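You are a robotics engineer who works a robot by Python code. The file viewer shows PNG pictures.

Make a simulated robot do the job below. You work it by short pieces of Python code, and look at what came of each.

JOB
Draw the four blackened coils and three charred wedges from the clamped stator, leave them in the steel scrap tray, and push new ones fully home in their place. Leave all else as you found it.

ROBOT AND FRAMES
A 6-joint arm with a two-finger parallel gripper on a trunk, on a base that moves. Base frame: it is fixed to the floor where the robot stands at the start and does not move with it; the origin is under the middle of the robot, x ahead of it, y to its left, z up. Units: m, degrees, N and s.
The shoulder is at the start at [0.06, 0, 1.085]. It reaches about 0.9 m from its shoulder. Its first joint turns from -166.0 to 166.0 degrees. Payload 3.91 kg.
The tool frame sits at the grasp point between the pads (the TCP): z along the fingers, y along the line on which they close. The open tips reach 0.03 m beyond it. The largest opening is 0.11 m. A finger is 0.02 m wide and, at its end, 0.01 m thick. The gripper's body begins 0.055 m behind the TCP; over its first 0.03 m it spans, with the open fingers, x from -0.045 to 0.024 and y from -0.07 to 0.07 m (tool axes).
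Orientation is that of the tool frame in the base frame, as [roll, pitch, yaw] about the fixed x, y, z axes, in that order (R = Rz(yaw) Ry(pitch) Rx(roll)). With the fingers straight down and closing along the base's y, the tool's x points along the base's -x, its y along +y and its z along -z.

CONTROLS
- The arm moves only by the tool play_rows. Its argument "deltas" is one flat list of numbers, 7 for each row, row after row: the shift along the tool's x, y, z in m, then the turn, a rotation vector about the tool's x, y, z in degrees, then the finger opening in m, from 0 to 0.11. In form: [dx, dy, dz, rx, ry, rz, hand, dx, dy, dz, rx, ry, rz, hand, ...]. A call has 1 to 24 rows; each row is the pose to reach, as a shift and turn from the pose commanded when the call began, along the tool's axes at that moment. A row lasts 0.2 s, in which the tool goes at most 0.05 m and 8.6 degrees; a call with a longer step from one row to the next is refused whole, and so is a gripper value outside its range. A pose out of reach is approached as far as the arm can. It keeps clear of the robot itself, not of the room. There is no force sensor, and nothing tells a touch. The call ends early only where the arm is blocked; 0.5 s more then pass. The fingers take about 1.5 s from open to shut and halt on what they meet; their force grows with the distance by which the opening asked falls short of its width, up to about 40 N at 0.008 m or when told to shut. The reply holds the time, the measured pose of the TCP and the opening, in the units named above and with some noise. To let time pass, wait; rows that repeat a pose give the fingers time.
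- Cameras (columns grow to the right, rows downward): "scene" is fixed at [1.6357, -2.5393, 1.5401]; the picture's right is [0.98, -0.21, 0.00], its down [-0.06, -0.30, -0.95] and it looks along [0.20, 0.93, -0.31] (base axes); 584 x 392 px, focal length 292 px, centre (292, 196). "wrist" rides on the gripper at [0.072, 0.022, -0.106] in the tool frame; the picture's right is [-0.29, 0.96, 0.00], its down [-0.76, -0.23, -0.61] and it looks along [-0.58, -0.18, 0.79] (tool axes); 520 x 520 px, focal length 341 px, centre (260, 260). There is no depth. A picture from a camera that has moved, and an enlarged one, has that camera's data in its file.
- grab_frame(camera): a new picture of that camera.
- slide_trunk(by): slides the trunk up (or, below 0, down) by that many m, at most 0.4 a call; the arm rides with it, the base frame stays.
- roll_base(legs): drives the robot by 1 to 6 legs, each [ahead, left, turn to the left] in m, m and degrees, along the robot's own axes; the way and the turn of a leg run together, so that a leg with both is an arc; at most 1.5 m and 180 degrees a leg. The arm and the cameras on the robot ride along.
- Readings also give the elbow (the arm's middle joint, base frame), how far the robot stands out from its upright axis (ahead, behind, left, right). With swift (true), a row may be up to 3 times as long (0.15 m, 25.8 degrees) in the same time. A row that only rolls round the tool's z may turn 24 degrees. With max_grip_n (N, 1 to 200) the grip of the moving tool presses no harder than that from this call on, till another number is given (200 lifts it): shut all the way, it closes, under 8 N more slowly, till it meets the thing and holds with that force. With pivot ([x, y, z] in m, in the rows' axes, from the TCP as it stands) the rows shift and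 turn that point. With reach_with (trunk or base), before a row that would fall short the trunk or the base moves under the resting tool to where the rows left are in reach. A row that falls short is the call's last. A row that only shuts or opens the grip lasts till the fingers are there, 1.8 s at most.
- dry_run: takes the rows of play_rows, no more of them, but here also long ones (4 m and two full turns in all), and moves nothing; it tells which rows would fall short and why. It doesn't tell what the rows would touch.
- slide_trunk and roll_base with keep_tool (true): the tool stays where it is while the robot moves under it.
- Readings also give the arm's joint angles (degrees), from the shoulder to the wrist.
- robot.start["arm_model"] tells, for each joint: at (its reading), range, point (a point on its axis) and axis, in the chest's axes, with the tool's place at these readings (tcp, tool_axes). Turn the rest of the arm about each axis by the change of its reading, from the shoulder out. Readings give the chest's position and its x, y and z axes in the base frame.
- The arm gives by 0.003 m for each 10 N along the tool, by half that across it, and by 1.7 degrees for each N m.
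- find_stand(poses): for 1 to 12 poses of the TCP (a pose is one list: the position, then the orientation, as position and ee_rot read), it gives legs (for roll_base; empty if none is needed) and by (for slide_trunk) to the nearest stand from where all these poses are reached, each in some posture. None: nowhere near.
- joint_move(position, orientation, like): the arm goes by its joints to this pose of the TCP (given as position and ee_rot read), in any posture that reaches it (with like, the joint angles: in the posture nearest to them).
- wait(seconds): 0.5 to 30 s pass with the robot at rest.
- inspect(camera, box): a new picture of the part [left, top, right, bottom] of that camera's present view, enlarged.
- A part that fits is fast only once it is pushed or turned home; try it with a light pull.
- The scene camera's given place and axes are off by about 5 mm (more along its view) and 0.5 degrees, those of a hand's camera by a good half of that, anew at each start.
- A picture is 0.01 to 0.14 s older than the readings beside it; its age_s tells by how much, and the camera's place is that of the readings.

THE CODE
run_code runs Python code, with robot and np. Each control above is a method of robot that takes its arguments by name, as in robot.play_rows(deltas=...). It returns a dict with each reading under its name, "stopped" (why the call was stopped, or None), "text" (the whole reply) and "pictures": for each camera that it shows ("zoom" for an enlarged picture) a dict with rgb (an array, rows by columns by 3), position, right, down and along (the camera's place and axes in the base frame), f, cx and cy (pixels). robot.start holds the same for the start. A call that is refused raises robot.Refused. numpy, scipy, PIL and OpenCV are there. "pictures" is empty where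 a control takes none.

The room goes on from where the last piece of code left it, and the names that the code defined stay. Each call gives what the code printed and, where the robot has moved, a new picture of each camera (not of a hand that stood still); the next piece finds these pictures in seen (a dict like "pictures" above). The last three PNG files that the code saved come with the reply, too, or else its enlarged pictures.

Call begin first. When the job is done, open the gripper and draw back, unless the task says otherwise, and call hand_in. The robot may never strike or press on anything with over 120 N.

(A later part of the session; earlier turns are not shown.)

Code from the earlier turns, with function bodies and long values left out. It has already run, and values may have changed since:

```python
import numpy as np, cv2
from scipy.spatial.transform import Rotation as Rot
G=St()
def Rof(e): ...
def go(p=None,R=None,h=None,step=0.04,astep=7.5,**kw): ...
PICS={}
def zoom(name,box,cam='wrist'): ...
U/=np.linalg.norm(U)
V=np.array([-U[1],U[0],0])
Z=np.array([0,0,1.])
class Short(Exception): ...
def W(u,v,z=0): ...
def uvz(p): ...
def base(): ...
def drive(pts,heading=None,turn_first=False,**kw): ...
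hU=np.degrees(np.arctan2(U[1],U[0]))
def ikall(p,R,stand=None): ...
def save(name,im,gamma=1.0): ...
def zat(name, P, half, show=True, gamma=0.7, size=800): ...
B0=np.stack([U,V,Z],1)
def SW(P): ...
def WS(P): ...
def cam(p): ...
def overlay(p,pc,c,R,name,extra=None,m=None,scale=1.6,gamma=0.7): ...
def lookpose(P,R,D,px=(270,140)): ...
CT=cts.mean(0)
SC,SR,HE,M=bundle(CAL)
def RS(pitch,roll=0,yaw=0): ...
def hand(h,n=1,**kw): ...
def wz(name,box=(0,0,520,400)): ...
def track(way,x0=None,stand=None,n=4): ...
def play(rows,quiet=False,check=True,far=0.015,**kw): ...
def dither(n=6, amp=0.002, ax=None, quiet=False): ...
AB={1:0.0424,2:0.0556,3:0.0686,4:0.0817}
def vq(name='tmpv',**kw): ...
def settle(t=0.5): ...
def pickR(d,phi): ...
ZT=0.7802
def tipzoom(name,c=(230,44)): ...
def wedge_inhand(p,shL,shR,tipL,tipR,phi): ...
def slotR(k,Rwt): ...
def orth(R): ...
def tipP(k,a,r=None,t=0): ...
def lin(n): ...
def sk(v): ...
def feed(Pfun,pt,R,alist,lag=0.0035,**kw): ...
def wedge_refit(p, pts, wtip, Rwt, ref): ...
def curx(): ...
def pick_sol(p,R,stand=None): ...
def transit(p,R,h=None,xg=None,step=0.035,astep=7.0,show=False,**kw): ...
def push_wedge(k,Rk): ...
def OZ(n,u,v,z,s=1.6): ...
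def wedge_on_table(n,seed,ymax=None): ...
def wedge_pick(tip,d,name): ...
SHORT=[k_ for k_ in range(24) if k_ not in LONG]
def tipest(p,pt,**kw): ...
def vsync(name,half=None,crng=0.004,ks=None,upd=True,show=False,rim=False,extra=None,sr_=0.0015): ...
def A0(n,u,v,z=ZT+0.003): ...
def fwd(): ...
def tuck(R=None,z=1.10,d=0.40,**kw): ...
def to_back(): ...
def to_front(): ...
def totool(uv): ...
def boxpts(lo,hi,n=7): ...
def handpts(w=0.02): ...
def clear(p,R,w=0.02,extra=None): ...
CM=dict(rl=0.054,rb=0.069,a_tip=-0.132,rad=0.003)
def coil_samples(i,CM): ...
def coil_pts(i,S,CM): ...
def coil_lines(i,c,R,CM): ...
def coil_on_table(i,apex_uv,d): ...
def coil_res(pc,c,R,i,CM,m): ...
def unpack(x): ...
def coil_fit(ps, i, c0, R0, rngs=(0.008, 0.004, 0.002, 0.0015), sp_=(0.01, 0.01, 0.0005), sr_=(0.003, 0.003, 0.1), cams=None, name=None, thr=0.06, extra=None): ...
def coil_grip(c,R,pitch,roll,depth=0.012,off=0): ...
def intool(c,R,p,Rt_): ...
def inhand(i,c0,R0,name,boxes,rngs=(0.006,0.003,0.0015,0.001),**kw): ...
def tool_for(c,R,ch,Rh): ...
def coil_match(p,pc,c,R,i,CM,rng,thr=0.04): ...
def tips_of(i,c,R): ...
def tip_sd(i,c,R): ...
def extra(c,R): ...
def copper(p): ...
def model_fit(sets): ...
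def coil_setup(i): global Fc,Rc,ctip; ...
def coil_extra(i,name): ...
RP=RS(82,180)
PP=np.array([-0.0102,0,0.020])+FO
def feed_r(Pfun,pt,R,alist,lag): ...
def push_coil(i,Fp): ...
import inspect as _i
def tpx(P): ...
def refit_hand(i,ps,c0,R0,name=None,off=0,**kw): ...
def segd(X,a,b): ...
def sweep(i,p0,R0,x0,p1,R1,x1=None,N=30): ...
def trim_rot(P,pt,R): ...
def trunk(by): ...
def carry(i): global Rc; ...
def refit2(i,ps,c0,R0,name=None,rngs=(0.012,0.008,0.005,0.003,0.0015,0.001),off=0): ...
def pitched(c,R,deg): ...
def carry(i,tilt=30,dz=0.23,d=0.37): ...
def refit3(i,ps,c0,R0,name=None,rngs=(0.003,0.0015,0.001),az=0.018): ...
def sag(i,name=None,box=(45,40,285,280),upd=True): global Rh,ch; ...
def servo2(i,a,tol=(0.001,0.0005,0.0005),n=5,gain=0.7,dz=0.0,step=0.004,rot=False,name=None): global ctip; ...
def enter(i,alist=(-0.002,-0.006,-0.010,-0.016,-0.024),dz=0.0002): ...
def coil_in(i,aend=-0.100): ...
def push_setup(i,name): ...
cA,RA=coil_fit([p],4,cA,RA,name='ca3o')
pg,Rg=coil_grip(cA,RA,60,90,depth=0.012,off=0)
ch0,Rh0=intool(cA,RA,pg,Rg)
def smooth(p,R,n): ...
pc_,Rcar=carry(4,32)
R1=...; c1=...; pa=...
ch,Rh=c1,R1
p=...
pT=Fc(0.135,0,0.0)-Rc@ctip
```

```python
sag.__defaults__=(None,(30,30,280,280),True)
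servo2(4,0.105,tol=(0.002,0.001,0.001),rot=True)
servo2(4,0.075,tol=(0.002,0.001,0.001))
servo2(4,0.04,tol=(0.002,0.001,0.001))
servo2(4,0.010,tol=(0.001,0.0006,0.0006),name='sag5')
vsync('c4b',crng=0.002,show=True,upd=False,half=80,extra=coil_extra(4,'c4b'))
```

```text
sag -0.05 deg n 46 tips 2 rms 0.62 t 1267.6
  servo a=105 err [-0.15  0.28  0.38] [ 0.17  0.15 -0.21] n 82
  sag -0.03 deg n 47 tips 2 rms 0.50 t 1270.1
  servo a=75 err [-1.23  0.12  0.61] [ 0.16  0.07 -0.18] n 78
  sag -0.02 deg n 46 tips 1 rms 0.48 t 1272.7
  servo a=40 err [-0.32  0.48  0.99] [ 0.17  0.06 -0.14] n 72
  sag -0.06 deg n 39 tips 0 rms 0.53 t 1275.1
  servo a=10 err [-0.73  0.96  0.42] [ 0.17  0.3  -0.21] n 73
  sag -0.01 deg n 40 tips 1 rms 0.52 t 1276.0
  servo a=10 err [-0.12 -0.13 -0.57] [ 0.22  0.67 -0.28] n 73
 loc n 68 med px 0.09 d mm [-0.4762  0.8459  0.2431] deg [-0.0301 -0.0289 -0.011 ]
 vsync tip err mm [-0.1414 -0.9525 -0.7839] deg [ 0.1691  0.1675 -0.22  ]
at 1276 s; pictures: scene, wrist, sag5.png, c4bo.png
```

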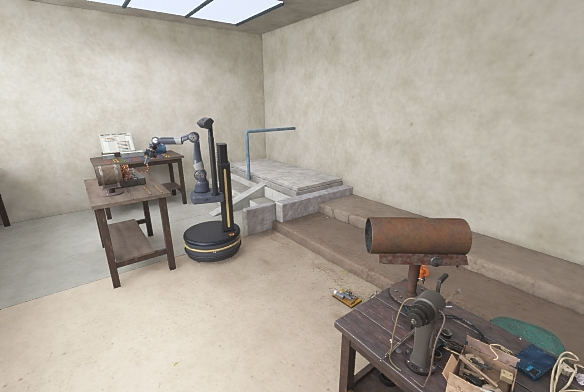

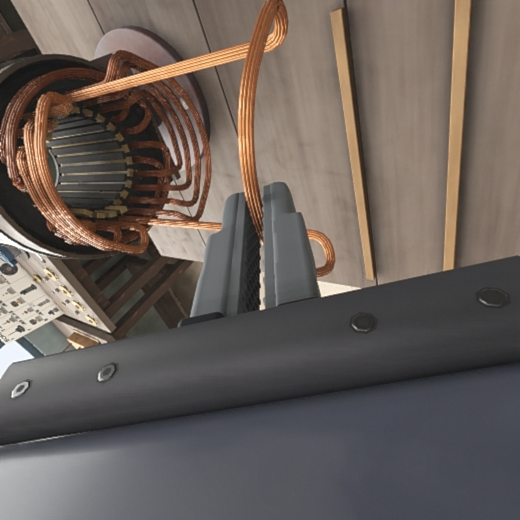

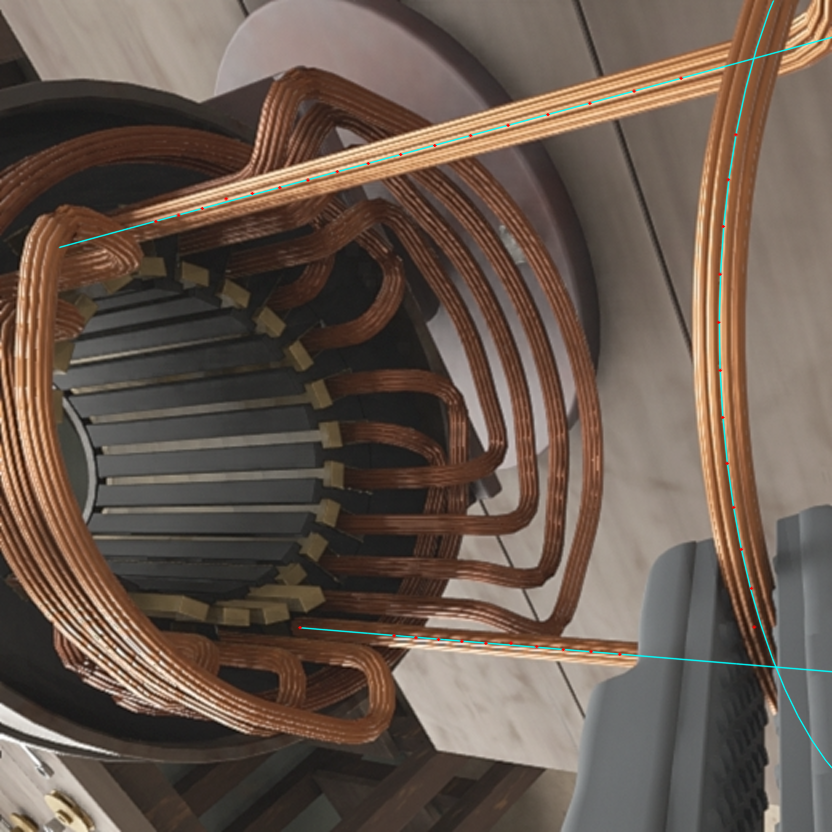

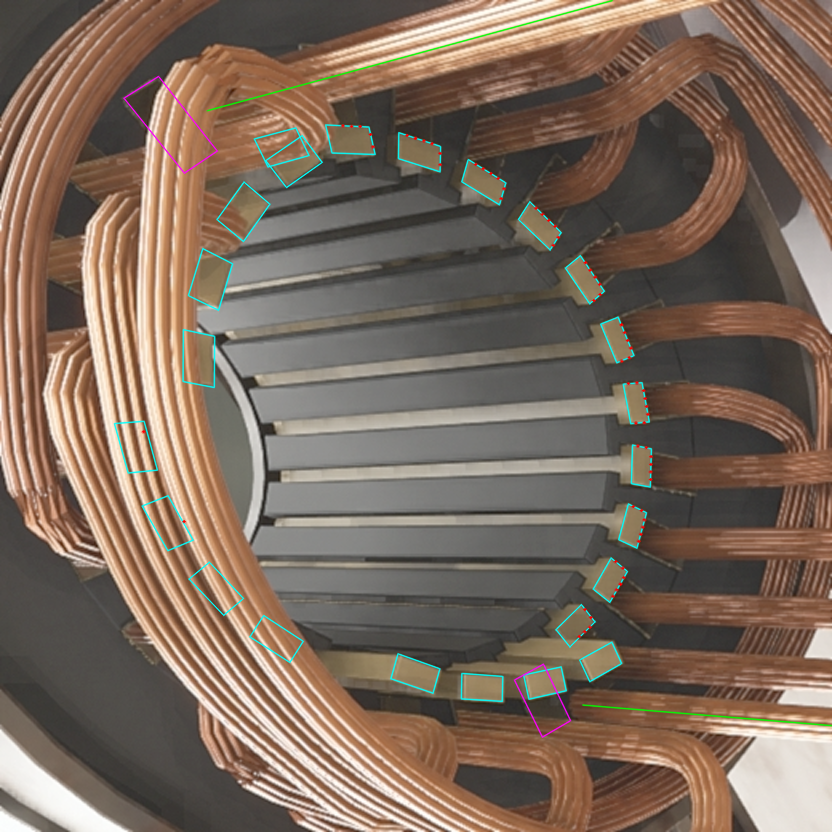

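```python
print(SHORT)
LOW=[k for k in SHORT if 6<=k<=17]
for kw in [dict(),dict(half=80),dict(ks=LOW),dict(ks=LOW,half=80),dict(ks=LOW,half=60),dict(ks=LOW,sr_=0.0008),dict(ks=LOW,sr_=0.0008,half=70)]:
    tp,tR=vq(**kw);e=tp+tR@ctip-Fc(0.010)
    print(kw.keys(),np.round(e@SR*1000,2),np.round(np.degrees(Rot.from_matrix(tR@Rh@SR.T).as_rotvec())@SR,2),G.nfit)
print(np.round(np.degrees(Rot.from_matrix(Rc@Rh@SR.T).as_rotvec())@SR,2))
```

```text
[0, 1, 6, 7, 8, 9, 10, 11, 12, 13, 14, 15, 16, 17, 22, 23]
dict_keys([]) [-0.3  -0.02 -0.29] [ 0.19  0.07 -0.21] 67
dict_keys(['half']) [-0.26  0.02 -0.19] [ 0.17 -0.02 -0.22] 67
dict_keys(['ks']) [-0.28 -0.   -0.24] [ 0.18  0.03 -0.21] 66
dict_keys(['ks', 'half']) [-0.34 -0.   -0.26] [ 0.17 -0.01 -0.22] 66
dict_keys(['ks', 'half']) [-0.38 -0.02 -0.29] [ 0.18  0.03 -0.21] 66
dict_keys(['ks', 'sr_']) [-0.29  0.   -0.21] [ 0.17 -0.02 -0.21] 66
dict_keys(['ks', 'sr_', 'half']) [-0.34 -0.01 -0.25] [ 0.16 -0.03 -0.22] 66
[ 0.   -0.18 -0.  ]
at 1276 s; pictures: 2700_zoom.png, 2702_zoom.png, 2704_zoom.png
```

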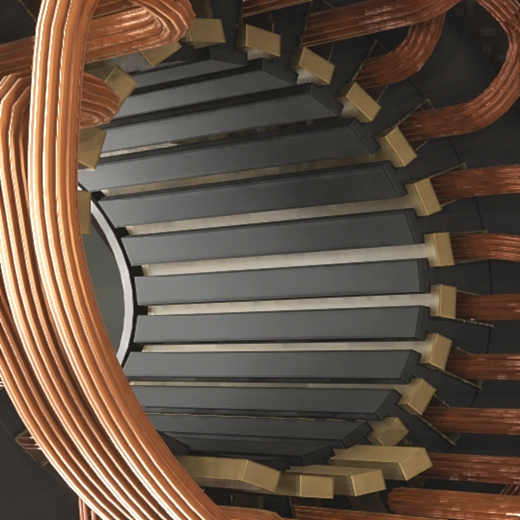

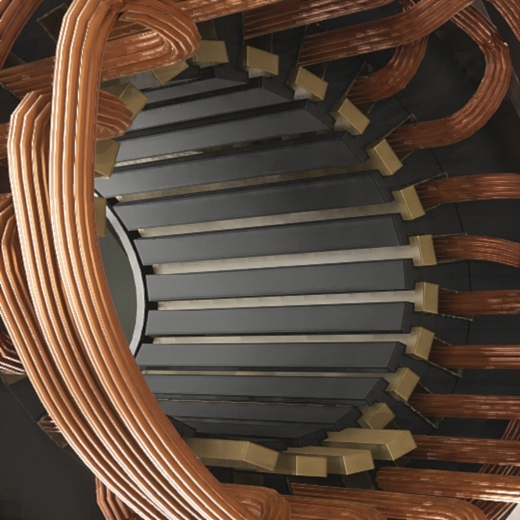

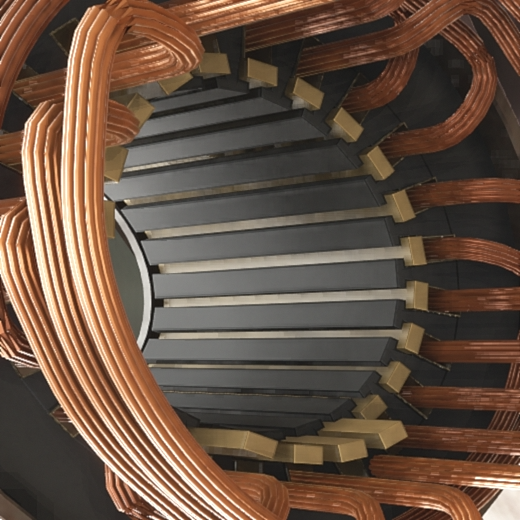

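```python
SHORT_ALL=list(SHORT);SHORT=LOW
e=servo2(4,0.002,tol=(0.001,0.0006,0.00035),dz=0.0002)
if np.all(np.abs(e@SR)<(0.0012,0.0008,0.0005)): ok=enter(4);print(ok)
sag(4,'sag6',upd=False)
vsync('c4c',crng=0.002,show=True,upd=False,half=85,extra=coil_extra(4,'c4c'))
```

```text
sag -0.01 deg n 37 tips 2 rms 0.65 t 1277.5
  servo a=2 err [-0.61 -0.94  0.51] [ 0.15  0.01 -0.13] n 65
  sag -0.00 deg n 35 tips 1 rms 0.60 t 1278.6
  servo a=2 err [ 0.07 -0.03 -0.  ] [ 0.18  0.07 -0.19] n 65
  sag -0.07 deg n 38 tips 2 rms 0.59 t 1280.0
  a -2.0 err [-0.08 -0.03 -0.16] n 65 w 0.0056
  sag -0.02 deg n 37 tips 1 rms 0.68 t 1281.2
  a -6.0 err [0.85 0.37 0.48] n 65 w 0.0056
  sag -0.12 deg n 36 tips 1 rms 0.76 t 1282.4
  a -10.0 err [ 0.85 -0.38  0.9 ] n 64 w 0.0056
  sag -0.13 deg n 32 tips 0 rms 0.65 t 1284.0
  a -16.0 err [-0.03 -0.04  0.53] n 63 w 0.0056
  sag -0.02 deg n 32 tips 0 rms 0.95 t 1285.7
  a -24.0 err [-0.06 -0.43 -1.  ] n 63 w 0.0056
True
  sag -0.02 deg n 32 tips 0 rms 0.92 t 1285.7
 loc n 63 med px 0.10 d mm [-0.5809  0.6639  2.0769] deg [-0.004  -0.0422  0.0062]
 vsync tip err mm [-0.0854 -1.3086 -0.7468] deg [ 0.0456 -0.1238 -0.2238]
at 1286 s; pictures: scene, wrist, sag6.png, c4co.png
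```

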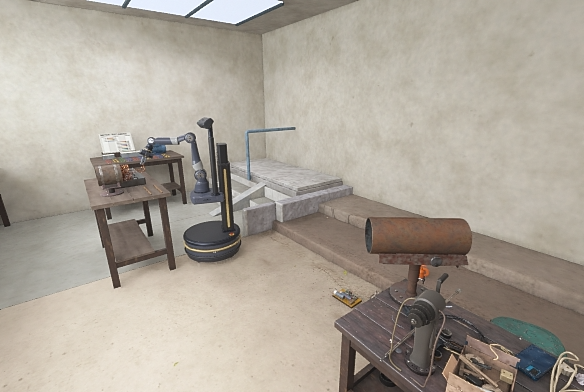

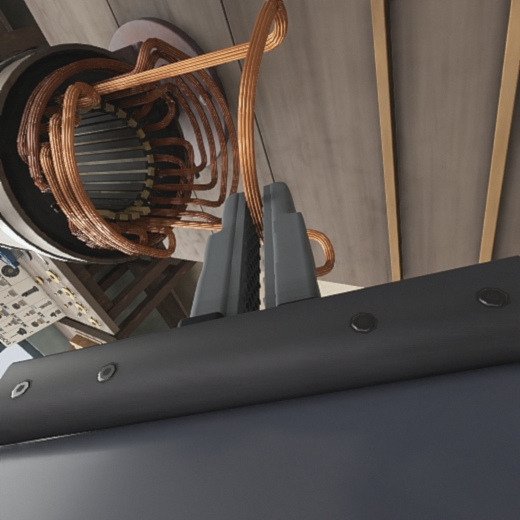

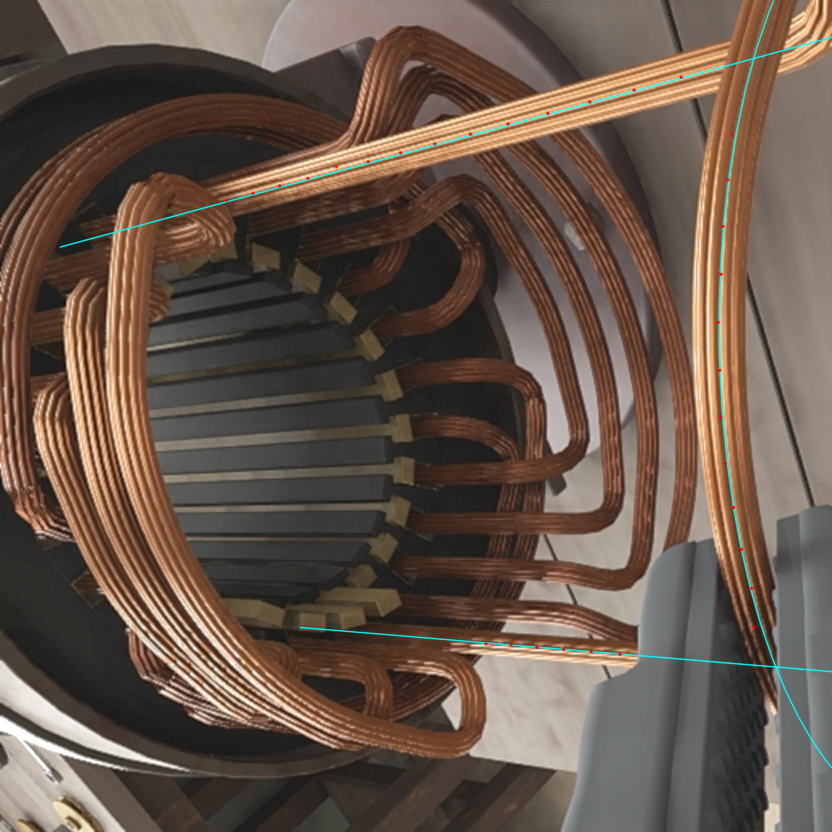

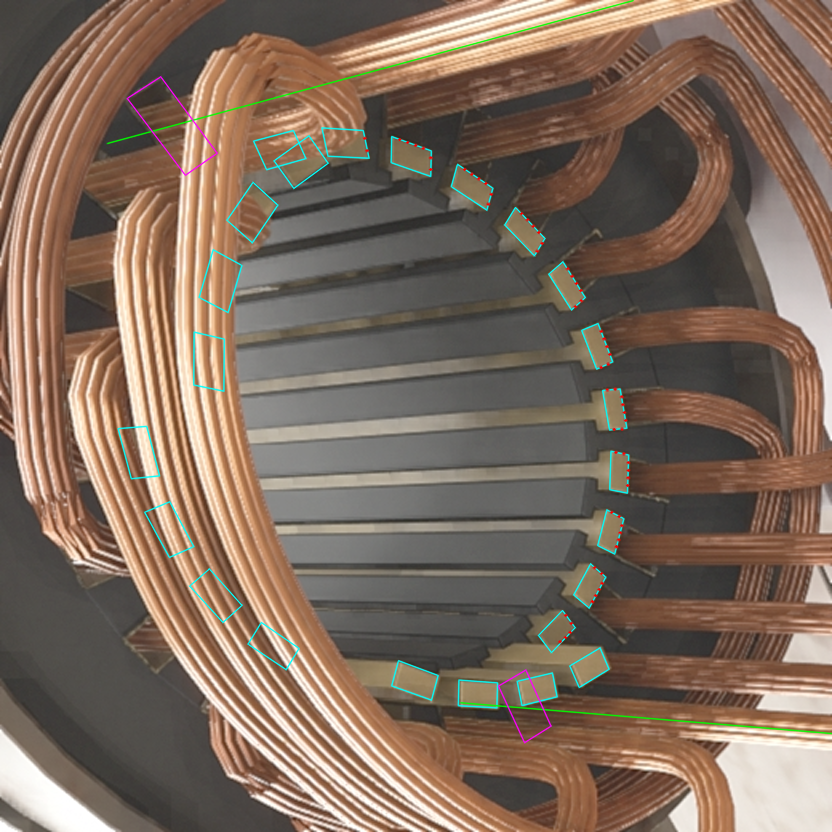

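```python
ok=feed_r(Fc,ctip,Rc,[-0.034,-0.046,-0.06,-0.075,-0.088,-0.100],0.003)
if ok:
    hand(0.018,2,quiet=True);go(G.p-Rc[:,2]*0.035,step=0.008,quiet=True);go(G.p+SR[:,0]*0.05+Z*0.02,quiet=True)
    Fp=push_setup(4,'c4e')
```

```text
a -34.0 vis [-0.03  0.16 -1.63] n 63 read [ 0.06  0.6  -1.17] -> at -34.0
  a -46.0 vis [ 0.23  0.07 -1.05] n 62 read [ 0.33  0.74 -1.02] -> at -45.8
  a -60.0 vis [ 0.2  -0.8  -1.97] n 63 read [ 0.06 -0.56 -2.19] -> at -59.8
  a -75.0 vis [ 0.94 -0.31 -1.21] n 64 read [-0.45  0.29 -1.15] -> at -74.1
  a -88.0 vis [ 0.1  -0.34 -1.46] n 62 read [-0.4  -0.5  -0.62] -> at -87.9
  a -100.0 vis [ 0.47 -0.69 -1.22] n 61 read [ 0.52  0.28 -0.67] -> at -99.5
   body {'house': 82, 'side': 80, 'low': 160, 'tray': 256, 'table': 308}
   cam {'house': 185, 'side': 169, 'low': 217, 'tray': 310, 'table': 337}
   wrist {'house': 125, 'side': 125, 'low': 221, 'tray': 310, 'table': 350}
   fing {'house': 76, 'side': 49, 'low': 60, 'tray': 210, 'table': 226}
transit [   3.   15.   65.   12.   72. -113.] -> [ -0.  31.  41.   3. 100. -17.] 14 max tool z up -0.8779056701019695
 loc n 19 med px 0.10 d mm [-0.0975  0.0422  0.0905] deg [-0.0026 -0.0009 -0.0006]
 vsync tip err mm [-0.9823 -1.6981 -0.3027] deg [-0.2902  0.0294  0.2255]
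at 1306 s; pictures: scene, wrist, c4eo.png
```

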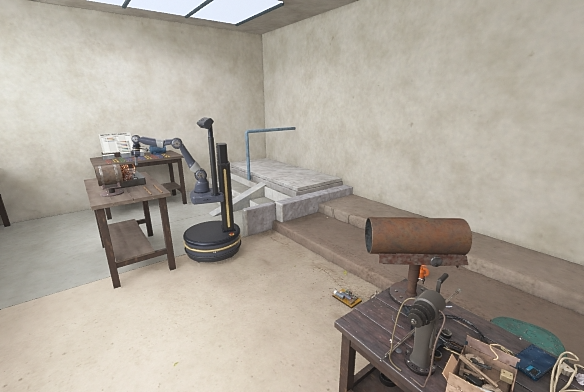

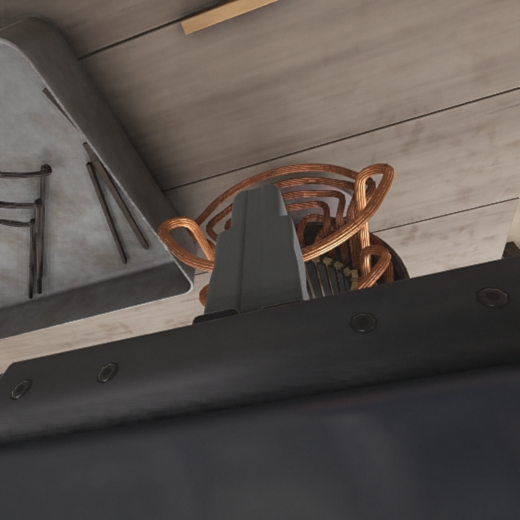

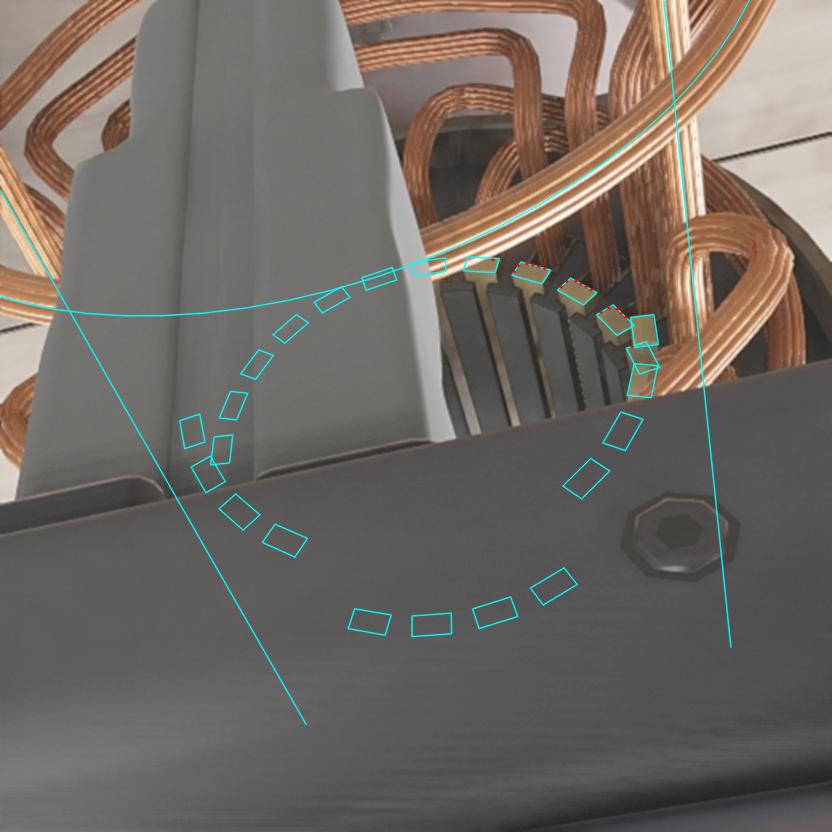

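```python
push_coil(4,Fp)
settle();vsync('c4f',crng=0.004,show=True,upd=False,half=130,extra=lambda c,R:coil_lines(4,c+R[:,0]*AB[4],R,CM)+coil_lines(3,c+R[:,0]*AB[3],R,CM))
```

```text
a 111.7 vis [1.09 0.17 0.13] n 28 read [2.85 2.84 0.16] -> at 112.8
  a 101.7 vis [ 0.35  0.68 -0.52] n 21 read [ 1.09  1.41 -0.3 ] -> at 102.0
  a 93.7 vis [ 1.32 -0.11  0.55] n 5 read [ 0.11  2.44 -0.04] -> at 95.0
  a 88.7 vis [1.59 0.59 0.63] n 16 read [ 2.19  1.36 -0.65] -> at 90.3
  a 85.7 vis [ 1.03  0.76 -0.14] n 18 read [ 1.09  2.62 -0.75] -> at 86.7
  a 83.7 vis [0.99 0.81 0.11] n 18 read [ 1.16  2.92 -0.46] -> at 84.7
  a 81.7 vis [ 3.86 -0.66  0.4 ] n 5 read [1.97 0.82 0.64] -> at 85.6
  a 80.2 vis [1.07 0.24 0.34] n 12 read [1.26 1.51 0.43] -> at 81.3
  a 78.7 vis [ 5.06 -0.82  0.8 ] n 3 read [2.58 1.66 0.66] -> at 83.8
  a 77.2 vis [ 8.92 -0.87  2.29] n 5 read [4.03 1.48 0.26] -> at 86.1
LAG
 loc n 28 med px 0.06 d mm [-0.5564  0.4062  0.0997] deg [-0.0162 -0.0055 -0.0075]
 vsync tip err mm [ 0.9536 -0.5011  0.4034] deg [ 0.2389 -0.0433 -0.094 ]
at 1323 s; pictures: scene, wrist, c4fo.png
```

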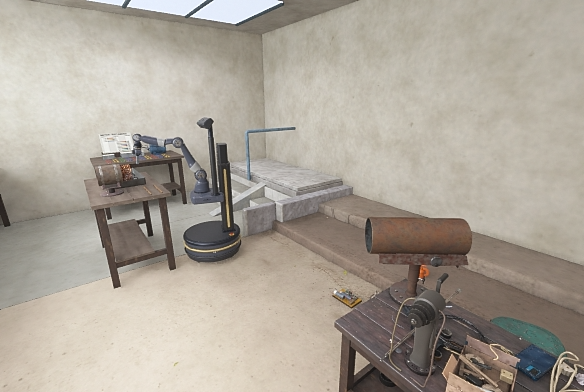

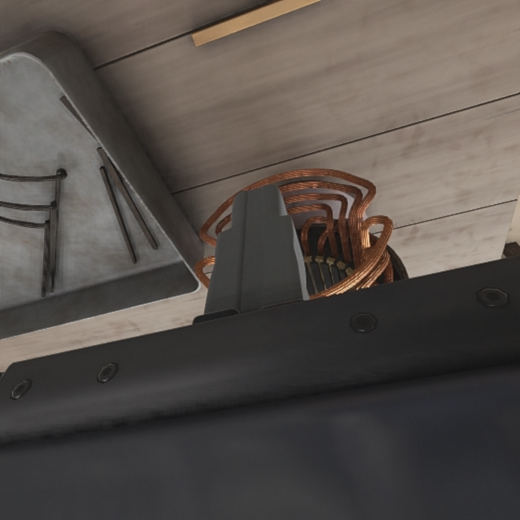

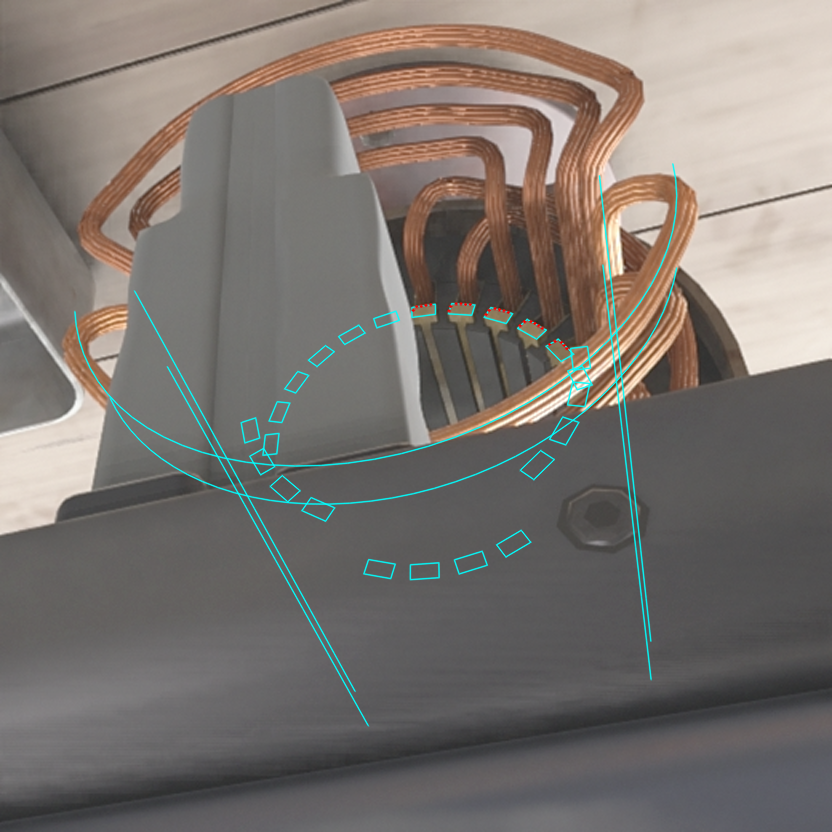

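```python
go(Fp(AB[4]+0.01)-RP@PP,RP,step=0.015,quiet=True)
for a in AB[4]+np.array([0.004,0.001,-0.0015,-0.003,-0.0045,-0.006,-0.007]):
    go(Fp(a)-RP@PP,RP,step=0.002,quiet=True);E=[]
    for j in range(2):
        settle();r=G.last;E.append((np.array(r['position'])+Rof(r['ee_rot'])@PP-Fp(a))@SR)
    e=np.mean(E,0);print('a %.1f'%(a*1000),np.round(e*1000,2),'at %.1f'%((a+e[0])*1000))
    if e[0]>0.0055: break
go(Fp(AB[4]+0.008)-RP@PP,RP,step=0.003,quiet=True);go(Fp(AB[4]+0.08)+Z*0.02-RP@PP,RP,quiet=True)
# look from the front and above
Rl=RS(35,0,0);pl=lookpose(SW([0.03,0,0.01]),Rl,0.33,px=(270,110));print(np.round(uvz(pl),3),np.round(pick_sol(pl,Rl)));clear(pl,Rl,0.06)
print(np.round(uvz(G.p),3),np.round(curx()))
print([k for k in PICS])
```

```text
a 85.7 [ 1.89  1.71 -0.64] at 87.6
a 82.7 [ 2.27  1.21 -0.22] at 85.0
a 80.2 [1.39 2.74 0.23] at 81.6
a 78.7 [2.79 2.78 0.27] at 81.5
a 77.2 [4.28 2.88 0.21] at 81.5
a 75.7 [5.74 2.79 0.24] at 81.4
[ 0.291 -0.017  1.087] [  8.   5.  85.  33.  43. 140.]
   body {'house': 253, 'side': 235, 'low': 238, 'tray': 255, 'table': 301}
   cam {'house': 288, 'side': 274, 'low': 336, 'tray': 364, 'table': 410}
   wrist {'house': 295, 'side': 279, 'low': 290, 'tray': 311, 'table': 331}
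   fing {'house': 175, 'side': 153, 'low': 156, 'tray': 244, 'table': 280}
[ 0.265 -0.01   1.057] [ -1.  29.  46.   3.  97. -17.]
['a0', 'a1', 'a2', 'a3', 'b0', 'b1', 'c0', 'c1', 'c1z', 'c1zz', 'd0', 'd0L', 'd1', 'd1L', 'd2', 'd2L', 'e0', 'e0L', 'e1', 'e1L', 'f0', 'f0L', 'f1', 'f1L', 'f1w', 'f1wL', 'f2', 'f2L', 'g0', 'g1', 'g2', 'g4', 'g5', 'g6', 'g7', 'g8', 'g9', 'h0', 'h1', 'h2', 'h3', 'h4', 'h5a', 'h5', 'h6', 'h7', 'h8', 'h9', 't0', 't1', 't2', 'i0', 'i1', 'i2', 'i3', 't3', 't4', 'j2', 'i4', 'i5', 't5', 'j1', 'i6', 'i7', 't6', 'k0', 'k0L', 'k1', 'k1a', 'k1aL', 'k1b', 'k1bL', 'fz', 'w4a', 'w4b', 'w4c', 'w4d', 'w4z', 'tmpv', 'w4y', 'w4x', 'w4e', 'w4f', 'w4g', 't7', 'w2a', 'w2z', 'w2e', 'w2f', 't8', 'w19a', 'w19z', 'w19e', 'w19f', 't9', 'k2', 'k2a', 'k2aL', 'k2b', 'k2bL', 's0', 's0b', 's1', 's2', 's3', 's3f', 's3t', 's4', 's5a', 's5a2', 's5b', 'n19a', 'n19b', 'n19c', 'n19d', 's5c', 'n19e', 'n19f', 'n19g', 'n19h', 'u0', 'u1', 'u2', 'u3', 'u4', 'u5', 'u6a', 'u6a2', 'u6b', 'n4a', 'n4b', 'n4c', 'n4d', 'n4f', 'n4g', 'n4h', 'v0', 'v1', 'u7', 'u8a', 'u8a2', 'u8b', 'n2a', 'n2b', 'n2f', 'n2g', 'n2h', 'x0', 'x0L', 'cb0', 'cb1', 'cb2', 'cc0', 'cc1', 'cc2_0', 'cc3', 'cc4', 'cc5', 'cc6', 'cc7_0', 'cc7_1', 'y1a', 'y1b', 'y1c', 'y1d', 'cb3', 'cb4', 'cb5', 'cb6', 'cb7', 'c2a', 'c2b', 'c2c', 'c2d', 'c2e', 'c2f', 'cd1', 'cd2', 'cd3', 'cd5', 'cd6', 'cd7', 'cd8', 'cd9', 'cd10', 'cd11', 'cd12', 'cd13', 'cd14', 'sag', 'c3a', 'c3b', 'c3c', 'c3e', 'c3f', 'ca1', 'ca3', 'ca4', 'ca5', 'ca6', 'ca7', 'ca8', 'ca9', 'c4a', 'c4b', 'c4c', 'c4e', 'c4f']
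at 1336 s; pictures: scene, wrist
```

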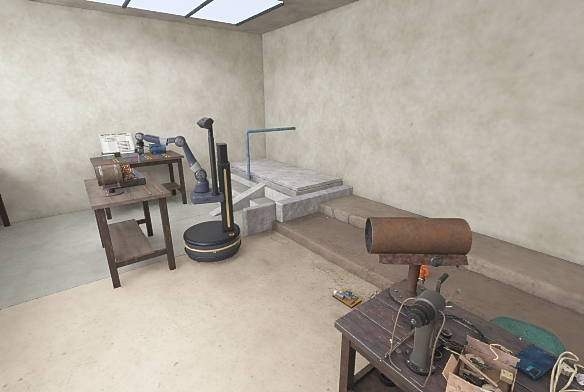

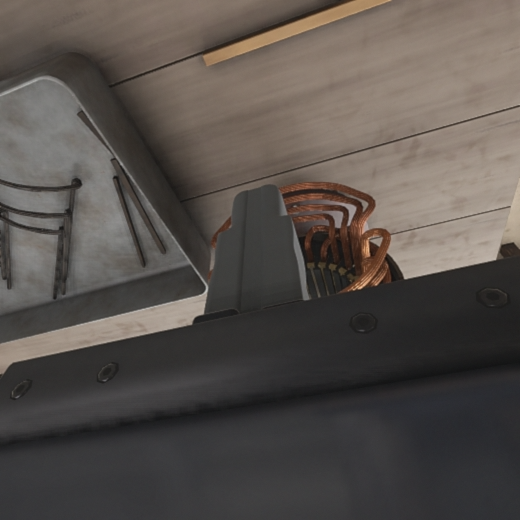

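```python
for n in ['c0','c1','d0','d1','d2','e0','e1','f0','f1','f2','k0','k1','k2','x0']:
    p=PICS[n];print(n,np.round(WS(np.array(p['position'])),3),np.round(np.array(p['along'])@SR,2),round(p['f']))
for pit,roll,yaw,D in[(0,0,0,0.30),(10,0,0,0.30),(-10,0,0,0.3),(60,0,0,0.25),(70,0,0,0.25),(10,0,25,0.3),(10,0,-25,0.3)]:
    Rl=RS(pit,roll,yaw);pl=lookpose(SW([0.03,0,0.01]),Rl,D,px=(270,110))
    try: print(pit,yaw,np.round(uvz(pl),3),'cam',np.round(WS(pl+Rl@CT),3),np.round(pick_sol(pl,Rl)))
    except Short as e: print(pit,yaw,e)
```

```text
c0 [0.415 0.031 0.299] [-0.61 -0.17 -0.77] 341
c1 [0.385 0.009 0.104] [-0.84 -0.17 -0.51] 341
d0 [0.294 0.013 0.052] [-0.85 -0.18 -0.5 ] 806
d1 [ 0.29  -0.087  0.087] [-0.8   0.11 -0.59] 738
d2 [0.275 0.117 0.089] [-0.68 -0.44 -0.59] 738
e0 [0.097 0.01  0.254] [ 0.15 -0.18 -0.97] 682
e1 [0.217 0.011 0.22 ] [-0.47 -0.18 -0.87] 682
f0 [0.238 0.109 0.063] [-0.64 -0.5  -0.58] 1969
f1 [ 0.264 -0.085  0.073] [-0.79  0.06 -0.61] 1969
f2 [0.268 0.004 0.031] [-0.83 -0.18 -0.53] 1043
k0 [ 0.252 -0.077  0.066] [-0.75  0.59 -0.3 ] 1043
k1 [0.245 0.01  0.005] [-0.94  0.32 -0.13] 933
k2 [0.244 0.012 0.008] [-0.94  0.32 -0.14] 933
x0 [0.214 0.099 0.107] [-0.55 -0.52 -0.65] 1969
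0 0 [ 0.303 -0.018  0.957] cam [0.321 0.013 0.08 ] [ 11.  18. 119. 142.  54.  25.]
10 0 [ 0.3   -0.018  0.99 ] cam [0.305 0.013 0.13 ] [ 11.  10. 113. 124.  36.  46.]
-10 0 [ 0.299 -0.018  0.925] cam [0.329 0.013 0.029] [ 10.  31. 120. 151.  75.  15.]
60 0 [ 0.198 -0.02   1.072] cam [0.101 0.011 0.25 ] [ -1.  29.  48.  10.  74. 162.]
70 0 [ 0.177 -0.02   1.084] cam [0.058 0.011 0.258] [ -3.  41.  24.   6.  95. 166.]
10 25 [0.287 0.06  0.99 ] cam [0.273 0.128 0.13 ] [28. 28. 90. 90. 69. 64.]
10 -25 [ 0.28  -0.095  0.99 ] cam [ 0.284 -0.104  0.13 ] [ -22.   10.  113. -125.   34.  -44.]
at 1336 s; pictures: none, as the robot has not moved
```

```python
SHORT=SHORT_ALL
Rl=RS(58,0,0);pl=lookpose(SW([0.045,0,0.03]),Rl,0.25,px=(270,110));clear(pl,Rl,0.06)
transit(W(0.30,-0.01,1.10),Rl,0.06,show=True,quiet=True);go(pl,Rl,quiet=True);settle()
allb=lambda c,R:sum([coil_lines(i,c+R[:,0]*AB[i],R,CM)[:1] for i in (1,2,3,4)],[])
p=wz('z1',[140,0,400,260]);overlay(p,cam(p),None,None,'z1o',allb(SC,SR),gamma=0.9);save(p,'z1p') if False else None
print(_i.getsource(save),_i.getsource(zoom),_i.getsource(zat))
```

```text
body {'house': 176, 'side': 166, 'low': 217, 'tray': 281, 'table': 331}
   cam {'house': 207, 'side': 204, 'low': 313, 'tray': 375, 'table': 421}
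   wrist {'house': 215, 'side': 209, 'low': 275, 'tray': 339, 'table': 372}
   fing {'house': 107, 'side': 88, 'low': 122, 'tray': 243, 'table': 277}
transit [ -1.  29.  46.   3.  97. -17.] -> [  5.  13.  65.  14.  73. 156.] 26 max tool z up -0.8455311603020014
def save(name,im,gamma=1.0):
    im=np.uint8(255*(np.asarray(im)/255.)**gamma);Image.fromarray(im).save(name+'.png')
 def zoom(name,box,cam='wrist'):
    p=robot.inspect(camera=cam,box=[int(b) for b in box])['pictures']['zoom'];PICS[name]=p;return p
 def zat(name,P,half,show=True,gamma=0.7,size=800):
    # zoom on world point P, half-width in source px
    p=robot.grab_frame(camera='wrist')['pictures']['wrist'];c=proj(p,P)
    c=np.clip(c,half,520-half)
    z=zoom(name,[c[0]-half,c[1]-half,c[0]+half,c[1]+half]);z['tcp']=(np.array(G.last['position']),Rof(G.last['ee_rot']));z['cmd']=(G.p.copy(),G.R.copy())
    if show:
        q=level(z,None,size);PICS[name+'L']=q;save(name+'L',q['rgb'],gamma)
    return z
at 1343 s; pictures: scene, wrist, z1o.png
```

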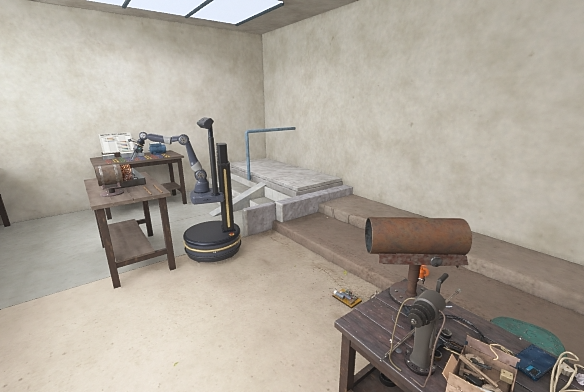

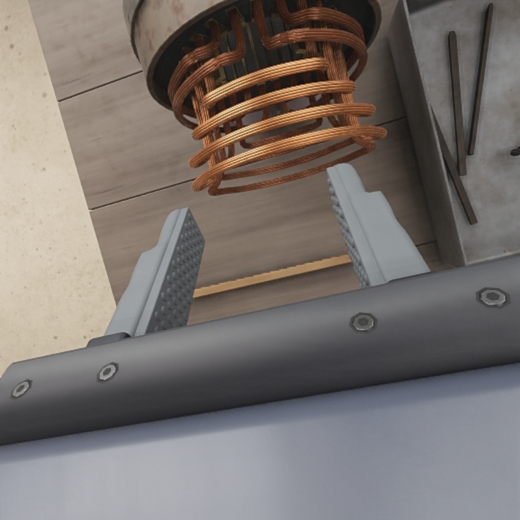

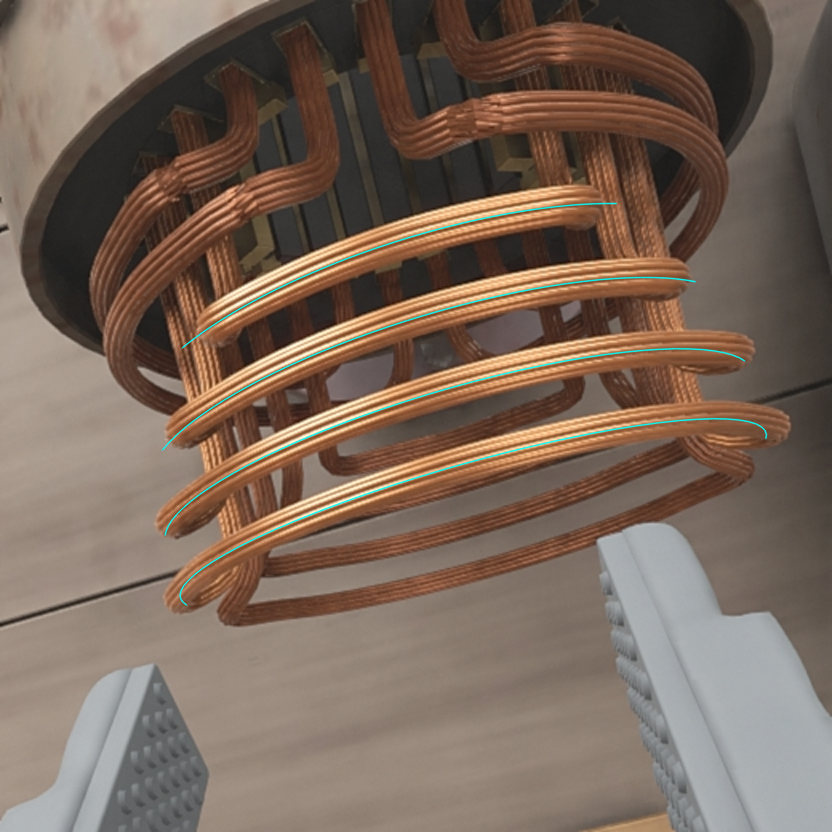

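```python
Rl=RS(58,0,0)
pl=lookpose(W(0.15,0.40,0.79),Rl,0.55,px=(270,120));print(np.round(uvz(pl),3))
cands=[]
for pit,roll,yaw,D in[(40,0,-45,0.55),(45,0,-40,0.5),(35,0,-50,0.55)]:
    Rl=RS(pit,roll,yaw);pl=lookpose(W(0.15,0.40,0.79),Rl,D,px=(270,115))
    try: x=pick_sol(pl,Rl);print(pit,yaw,np.round(uvz(pl),3),np.round(x));cands.append((pl,Rl))
    except Short as e: print(pit,yaw,e)
pl,Rl=cands[0]
go(G.p+U*0.08+Z*0.03,quiet=True)
transit(pl,Rl,show=True,quiet=True);settle()
p=wz('z2',[60,0,480,300]);save('z2p',p['rgb'],0.8)
```

```text
[0.318 0.406 1.186]
40 -45 no ik
45 -40 no ik
35 -50 [0.356 0.162 1.085] [  15.    8.   82.  -21.   38. -153.]
transit [  2.  12.  63.  12.  75. 159.] -> [  15.    8.   82.  -21.   38. -153.] 47 max tool z up -0.5705628253416379
at 1356 s; pictures: scene, wrist, z2p.png
```

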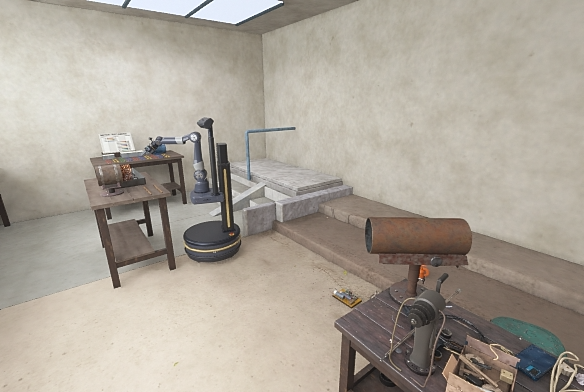

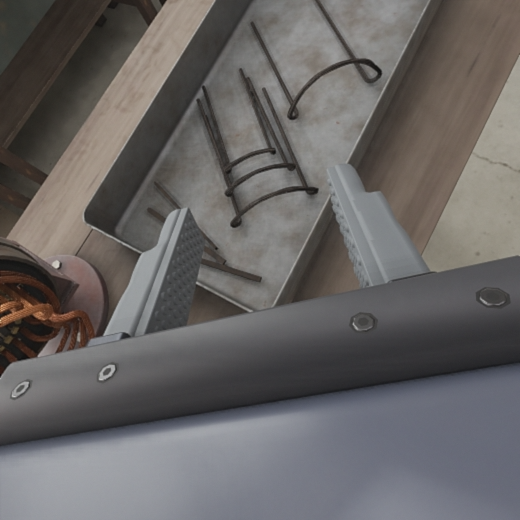

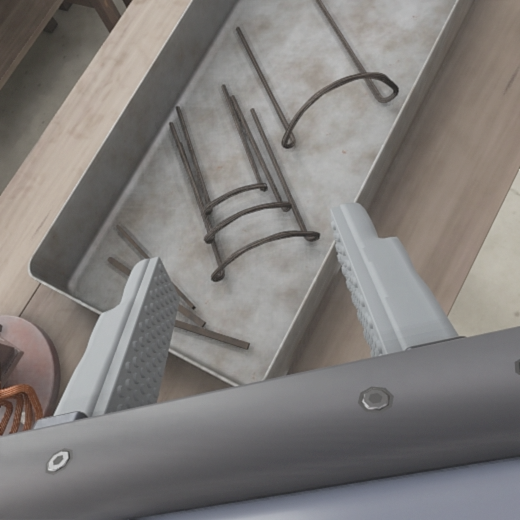

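```python
pk,Rk=PICS['k2']['cmd'];print(np.round(uvz(pk),3),np.round(B0.T@Rk,2))
up=np.concatenate([l for l,_ in allb(SC,SR)])
pk2=pk+U*0.03
clear(pk2,Rk,0.06,extra=up)
xs=ikall(pk2,Rk);print([np.round(x) for x in xs],np.round(curx()))
for pit,roll,yaw in[(20,90,15),(25,90,20),(15,90,15)]:
    Rl=RS(pit,roll,yaw);pl=lookpose(SW([0.02,0,0.0]),Rl,0.30,px=(200,130))
    try: x=pick_sol(pl,Rl);print(pit,yaw,np.round(uvz(pl),3),'cam',np.round(WS(pl+Rl@CT),3),np.round(x))
    except Short as e: print(pit,yaw,e)
```

```text
[0.209 0.039 0.94 ] [[ 0.29  0.05 -0.95]
 [-0.96  0.01 -0.29]
 [-0.    1.    0.06]]
   body {'house': 189, 'side': 165, 'low': 110, 'tray': 32, 'table': 85, 'extra': 117}
   cam {'house': 257, 'side': 230, 'low': 173, 'tray': 156, 'table': 154, 'extra': 183}
   wrist {'house': 234, 'side': 210, 'low': 155, 'tray': 72, 'table': 103, 'extra': 162}
   fing {'house': 115, 'side': 88, 'low': 31, 'tray': 78, 'table': 106, 'extra': 41}
[array([ 20.,  37.,  96., 117.,  68., -49.]), array([ 20.,  37.,  96., -63., -68., 131.])] [  14.    7.   83.  -23.   38. -151.]
20 15 [0.286 0.033 0.963] cam [0.284 0.14  0.03 ] [ 22.  21.  98.  87.  51. 159.]
25 20 [0.28  0.047 0.979] cam [0.267 0.161 0.055] [ 24.  22.  90.  74.  57. 170.]
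15 15 [0.287 0.033 0.947] cam [0.285 0.14  0.005] [ 23.  23. 101.  97.  54. 148.]
at 1356 s; pictures: none, as the robot has not moved
```

```python
pk2=pk+U*0.045+Z*0.03
pm=W(0.36,0.04,1.05)
xg=pick_sol(pm,Rk);print(np.round(xg));clear(pm,Rk,0.06,extra=up)
transit(pm,Rk,xg=xg,show=True,quiet=True)
track([(pk2,Rk,0.06)]);clear(pk2,Rk,0.06,extra=up)
go(pk2,Rk,step=0.025,quiet=True);settle()
vsync('z3',crng=0.005,show=True,half=95)
z=zat('z4',SW([0.02,0,0]),110)
```

```text
[ 34.  14. 106. 104.  74. -32.]
   body {'house': 306, 'side': 281, 'low': 227, 'tray': 159, 'table': 194, 'extra': 231}
   cam {'house': 378, 'side': 352, 'low': 312, 'tray': 281, 'table': 264, 'extra': 301}
   wrist {'house': 357, 'side': 332, 'low': 284, 'tray': 217, 'table': 213, 'extra': 282}
   fing {'house': 236, 'side': 209, 'low': 165, 'tray': 180, 'table': 216, 'extra': 157}
transit [  14.    7.   83.  -23.   38. -151.] -> [ 34.  14. 106. 104.  74. -32.] 35 max tool z up 0.05661362157319289
   [0.2535 0.0388 0.97  ] [ 22.  32.  98. 115.  67. -45.] 0.0
   body {'house': 202, 'side': 177, 'low': 122, 'tray': 58, 'table': 115, 'extra': 130}
   cam {'house': 272, 'side': 245, 'low': 189, 'tray': 180, 'table': 184, 'extra': 195}
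   wrist {'house': 249, 'side': 224, 'low': 168, 'tray': 101, 'table': 133, 'extra': 175}
   fing {'house': 129, 'side': 102, 'low': 45, 'tray': 98, 'table': 136, 'extra': 54}
 loc n 94 med px 0.10 d mm [ 0.5961  0.1043 -0.6964] deg [ 0.0169  0.0012 -0.0094]
 vsync tip err mm [0.3843 0.1737 1.1008] deg [ 0.3174 -0.2749 -0.2639]
at 1366 s; pictures: scene, wrist, z3o.png, z4L.png
```

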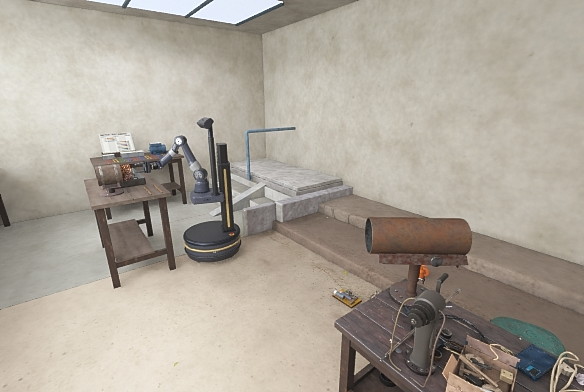

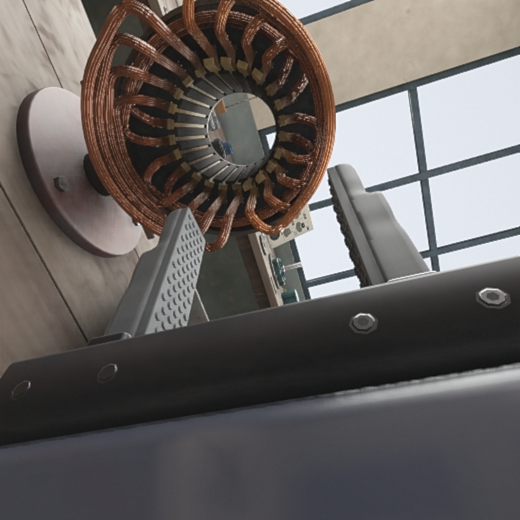

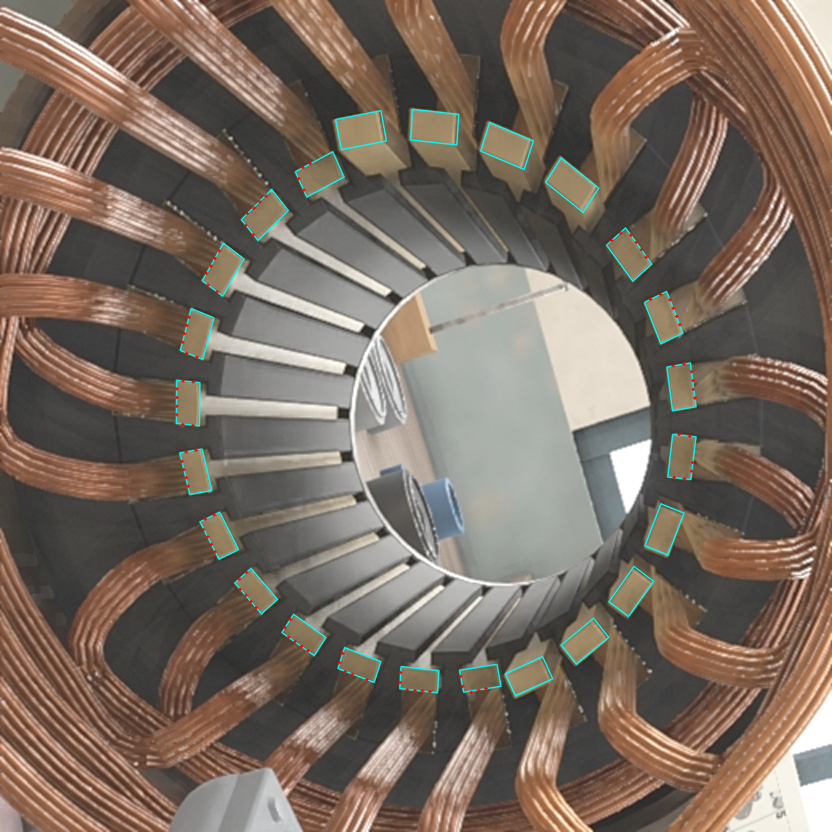

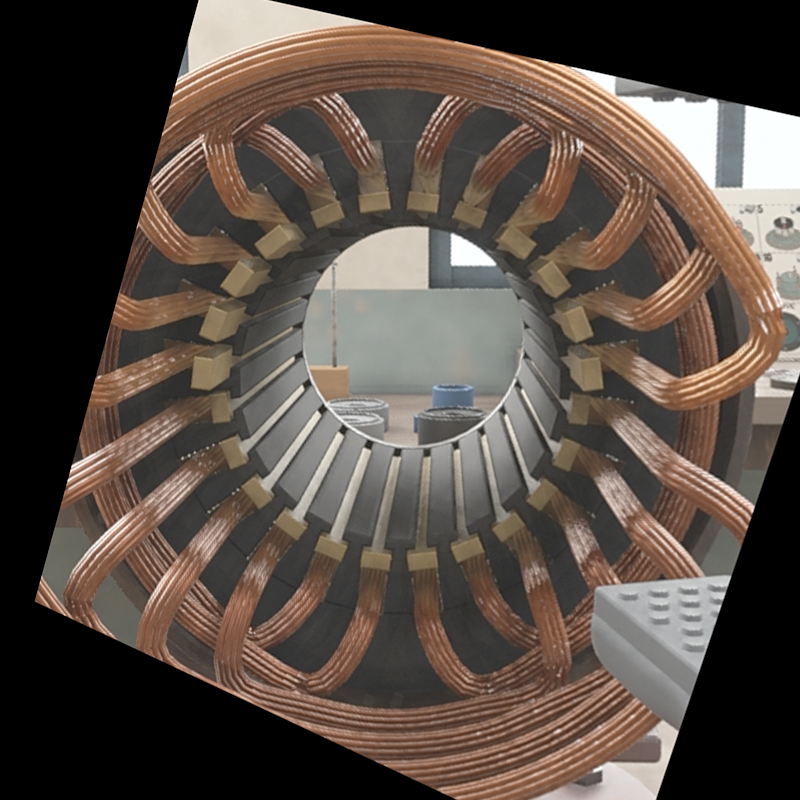

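```python
go(pm,Rk,step=0.025,quiet=True)
Rl=RS(45,90,20);b=base();pf=W(0.45,-0.05,1.15)
xg=pick_sol(pf,Rl);print(np.round(xg),np.round(curx()))
Rl=RS(60,180,-20);xg=pick_sol(pf,Rl);print(np.round(xg))
transit(pf,Rl,0.11,xg=xg,show=True,quiet=True)
Rl=Rot.from_rotvec(V*np.radians(0)).as_matrix()@RS(75,180,-20)
go(W(0.47,-0.05,1.10),Rl,0.11,quiet=True);settle()
print(G.last['width'],np.round(uvz(np.array(G.last['position'])),3))
p=wz('z5',None)
L=[(np.array([W(u,-0.264,ZT+0.009),W(u,0.035,ZT+0.009)]),(0,255,255)) for u in(0.358,0.269)]
overlay(p,cam(p),None,None,'z5o',L,gamma=0.9)
z=zoom('z6',[70,130,200,230],cam='scene');save('z6',z['rgb'])
```

```text
[  25.   -9.   82.   40.   85. -149.] [ 33.  13. 107. 104.  73. -32.]
[  3. -10.  76.   1.  83.  -1.]
transit [ 33.  13. 107. 104.  73. -32.] -> [  3. -10.  76.   1.  83.  -1.] 16 max tool z up -0.0034956438806198276
0.1096 [ 0.469 -0.047  1.098]
at 1372 s; pictures: scene, wrist, z5o.png, z6.png
```

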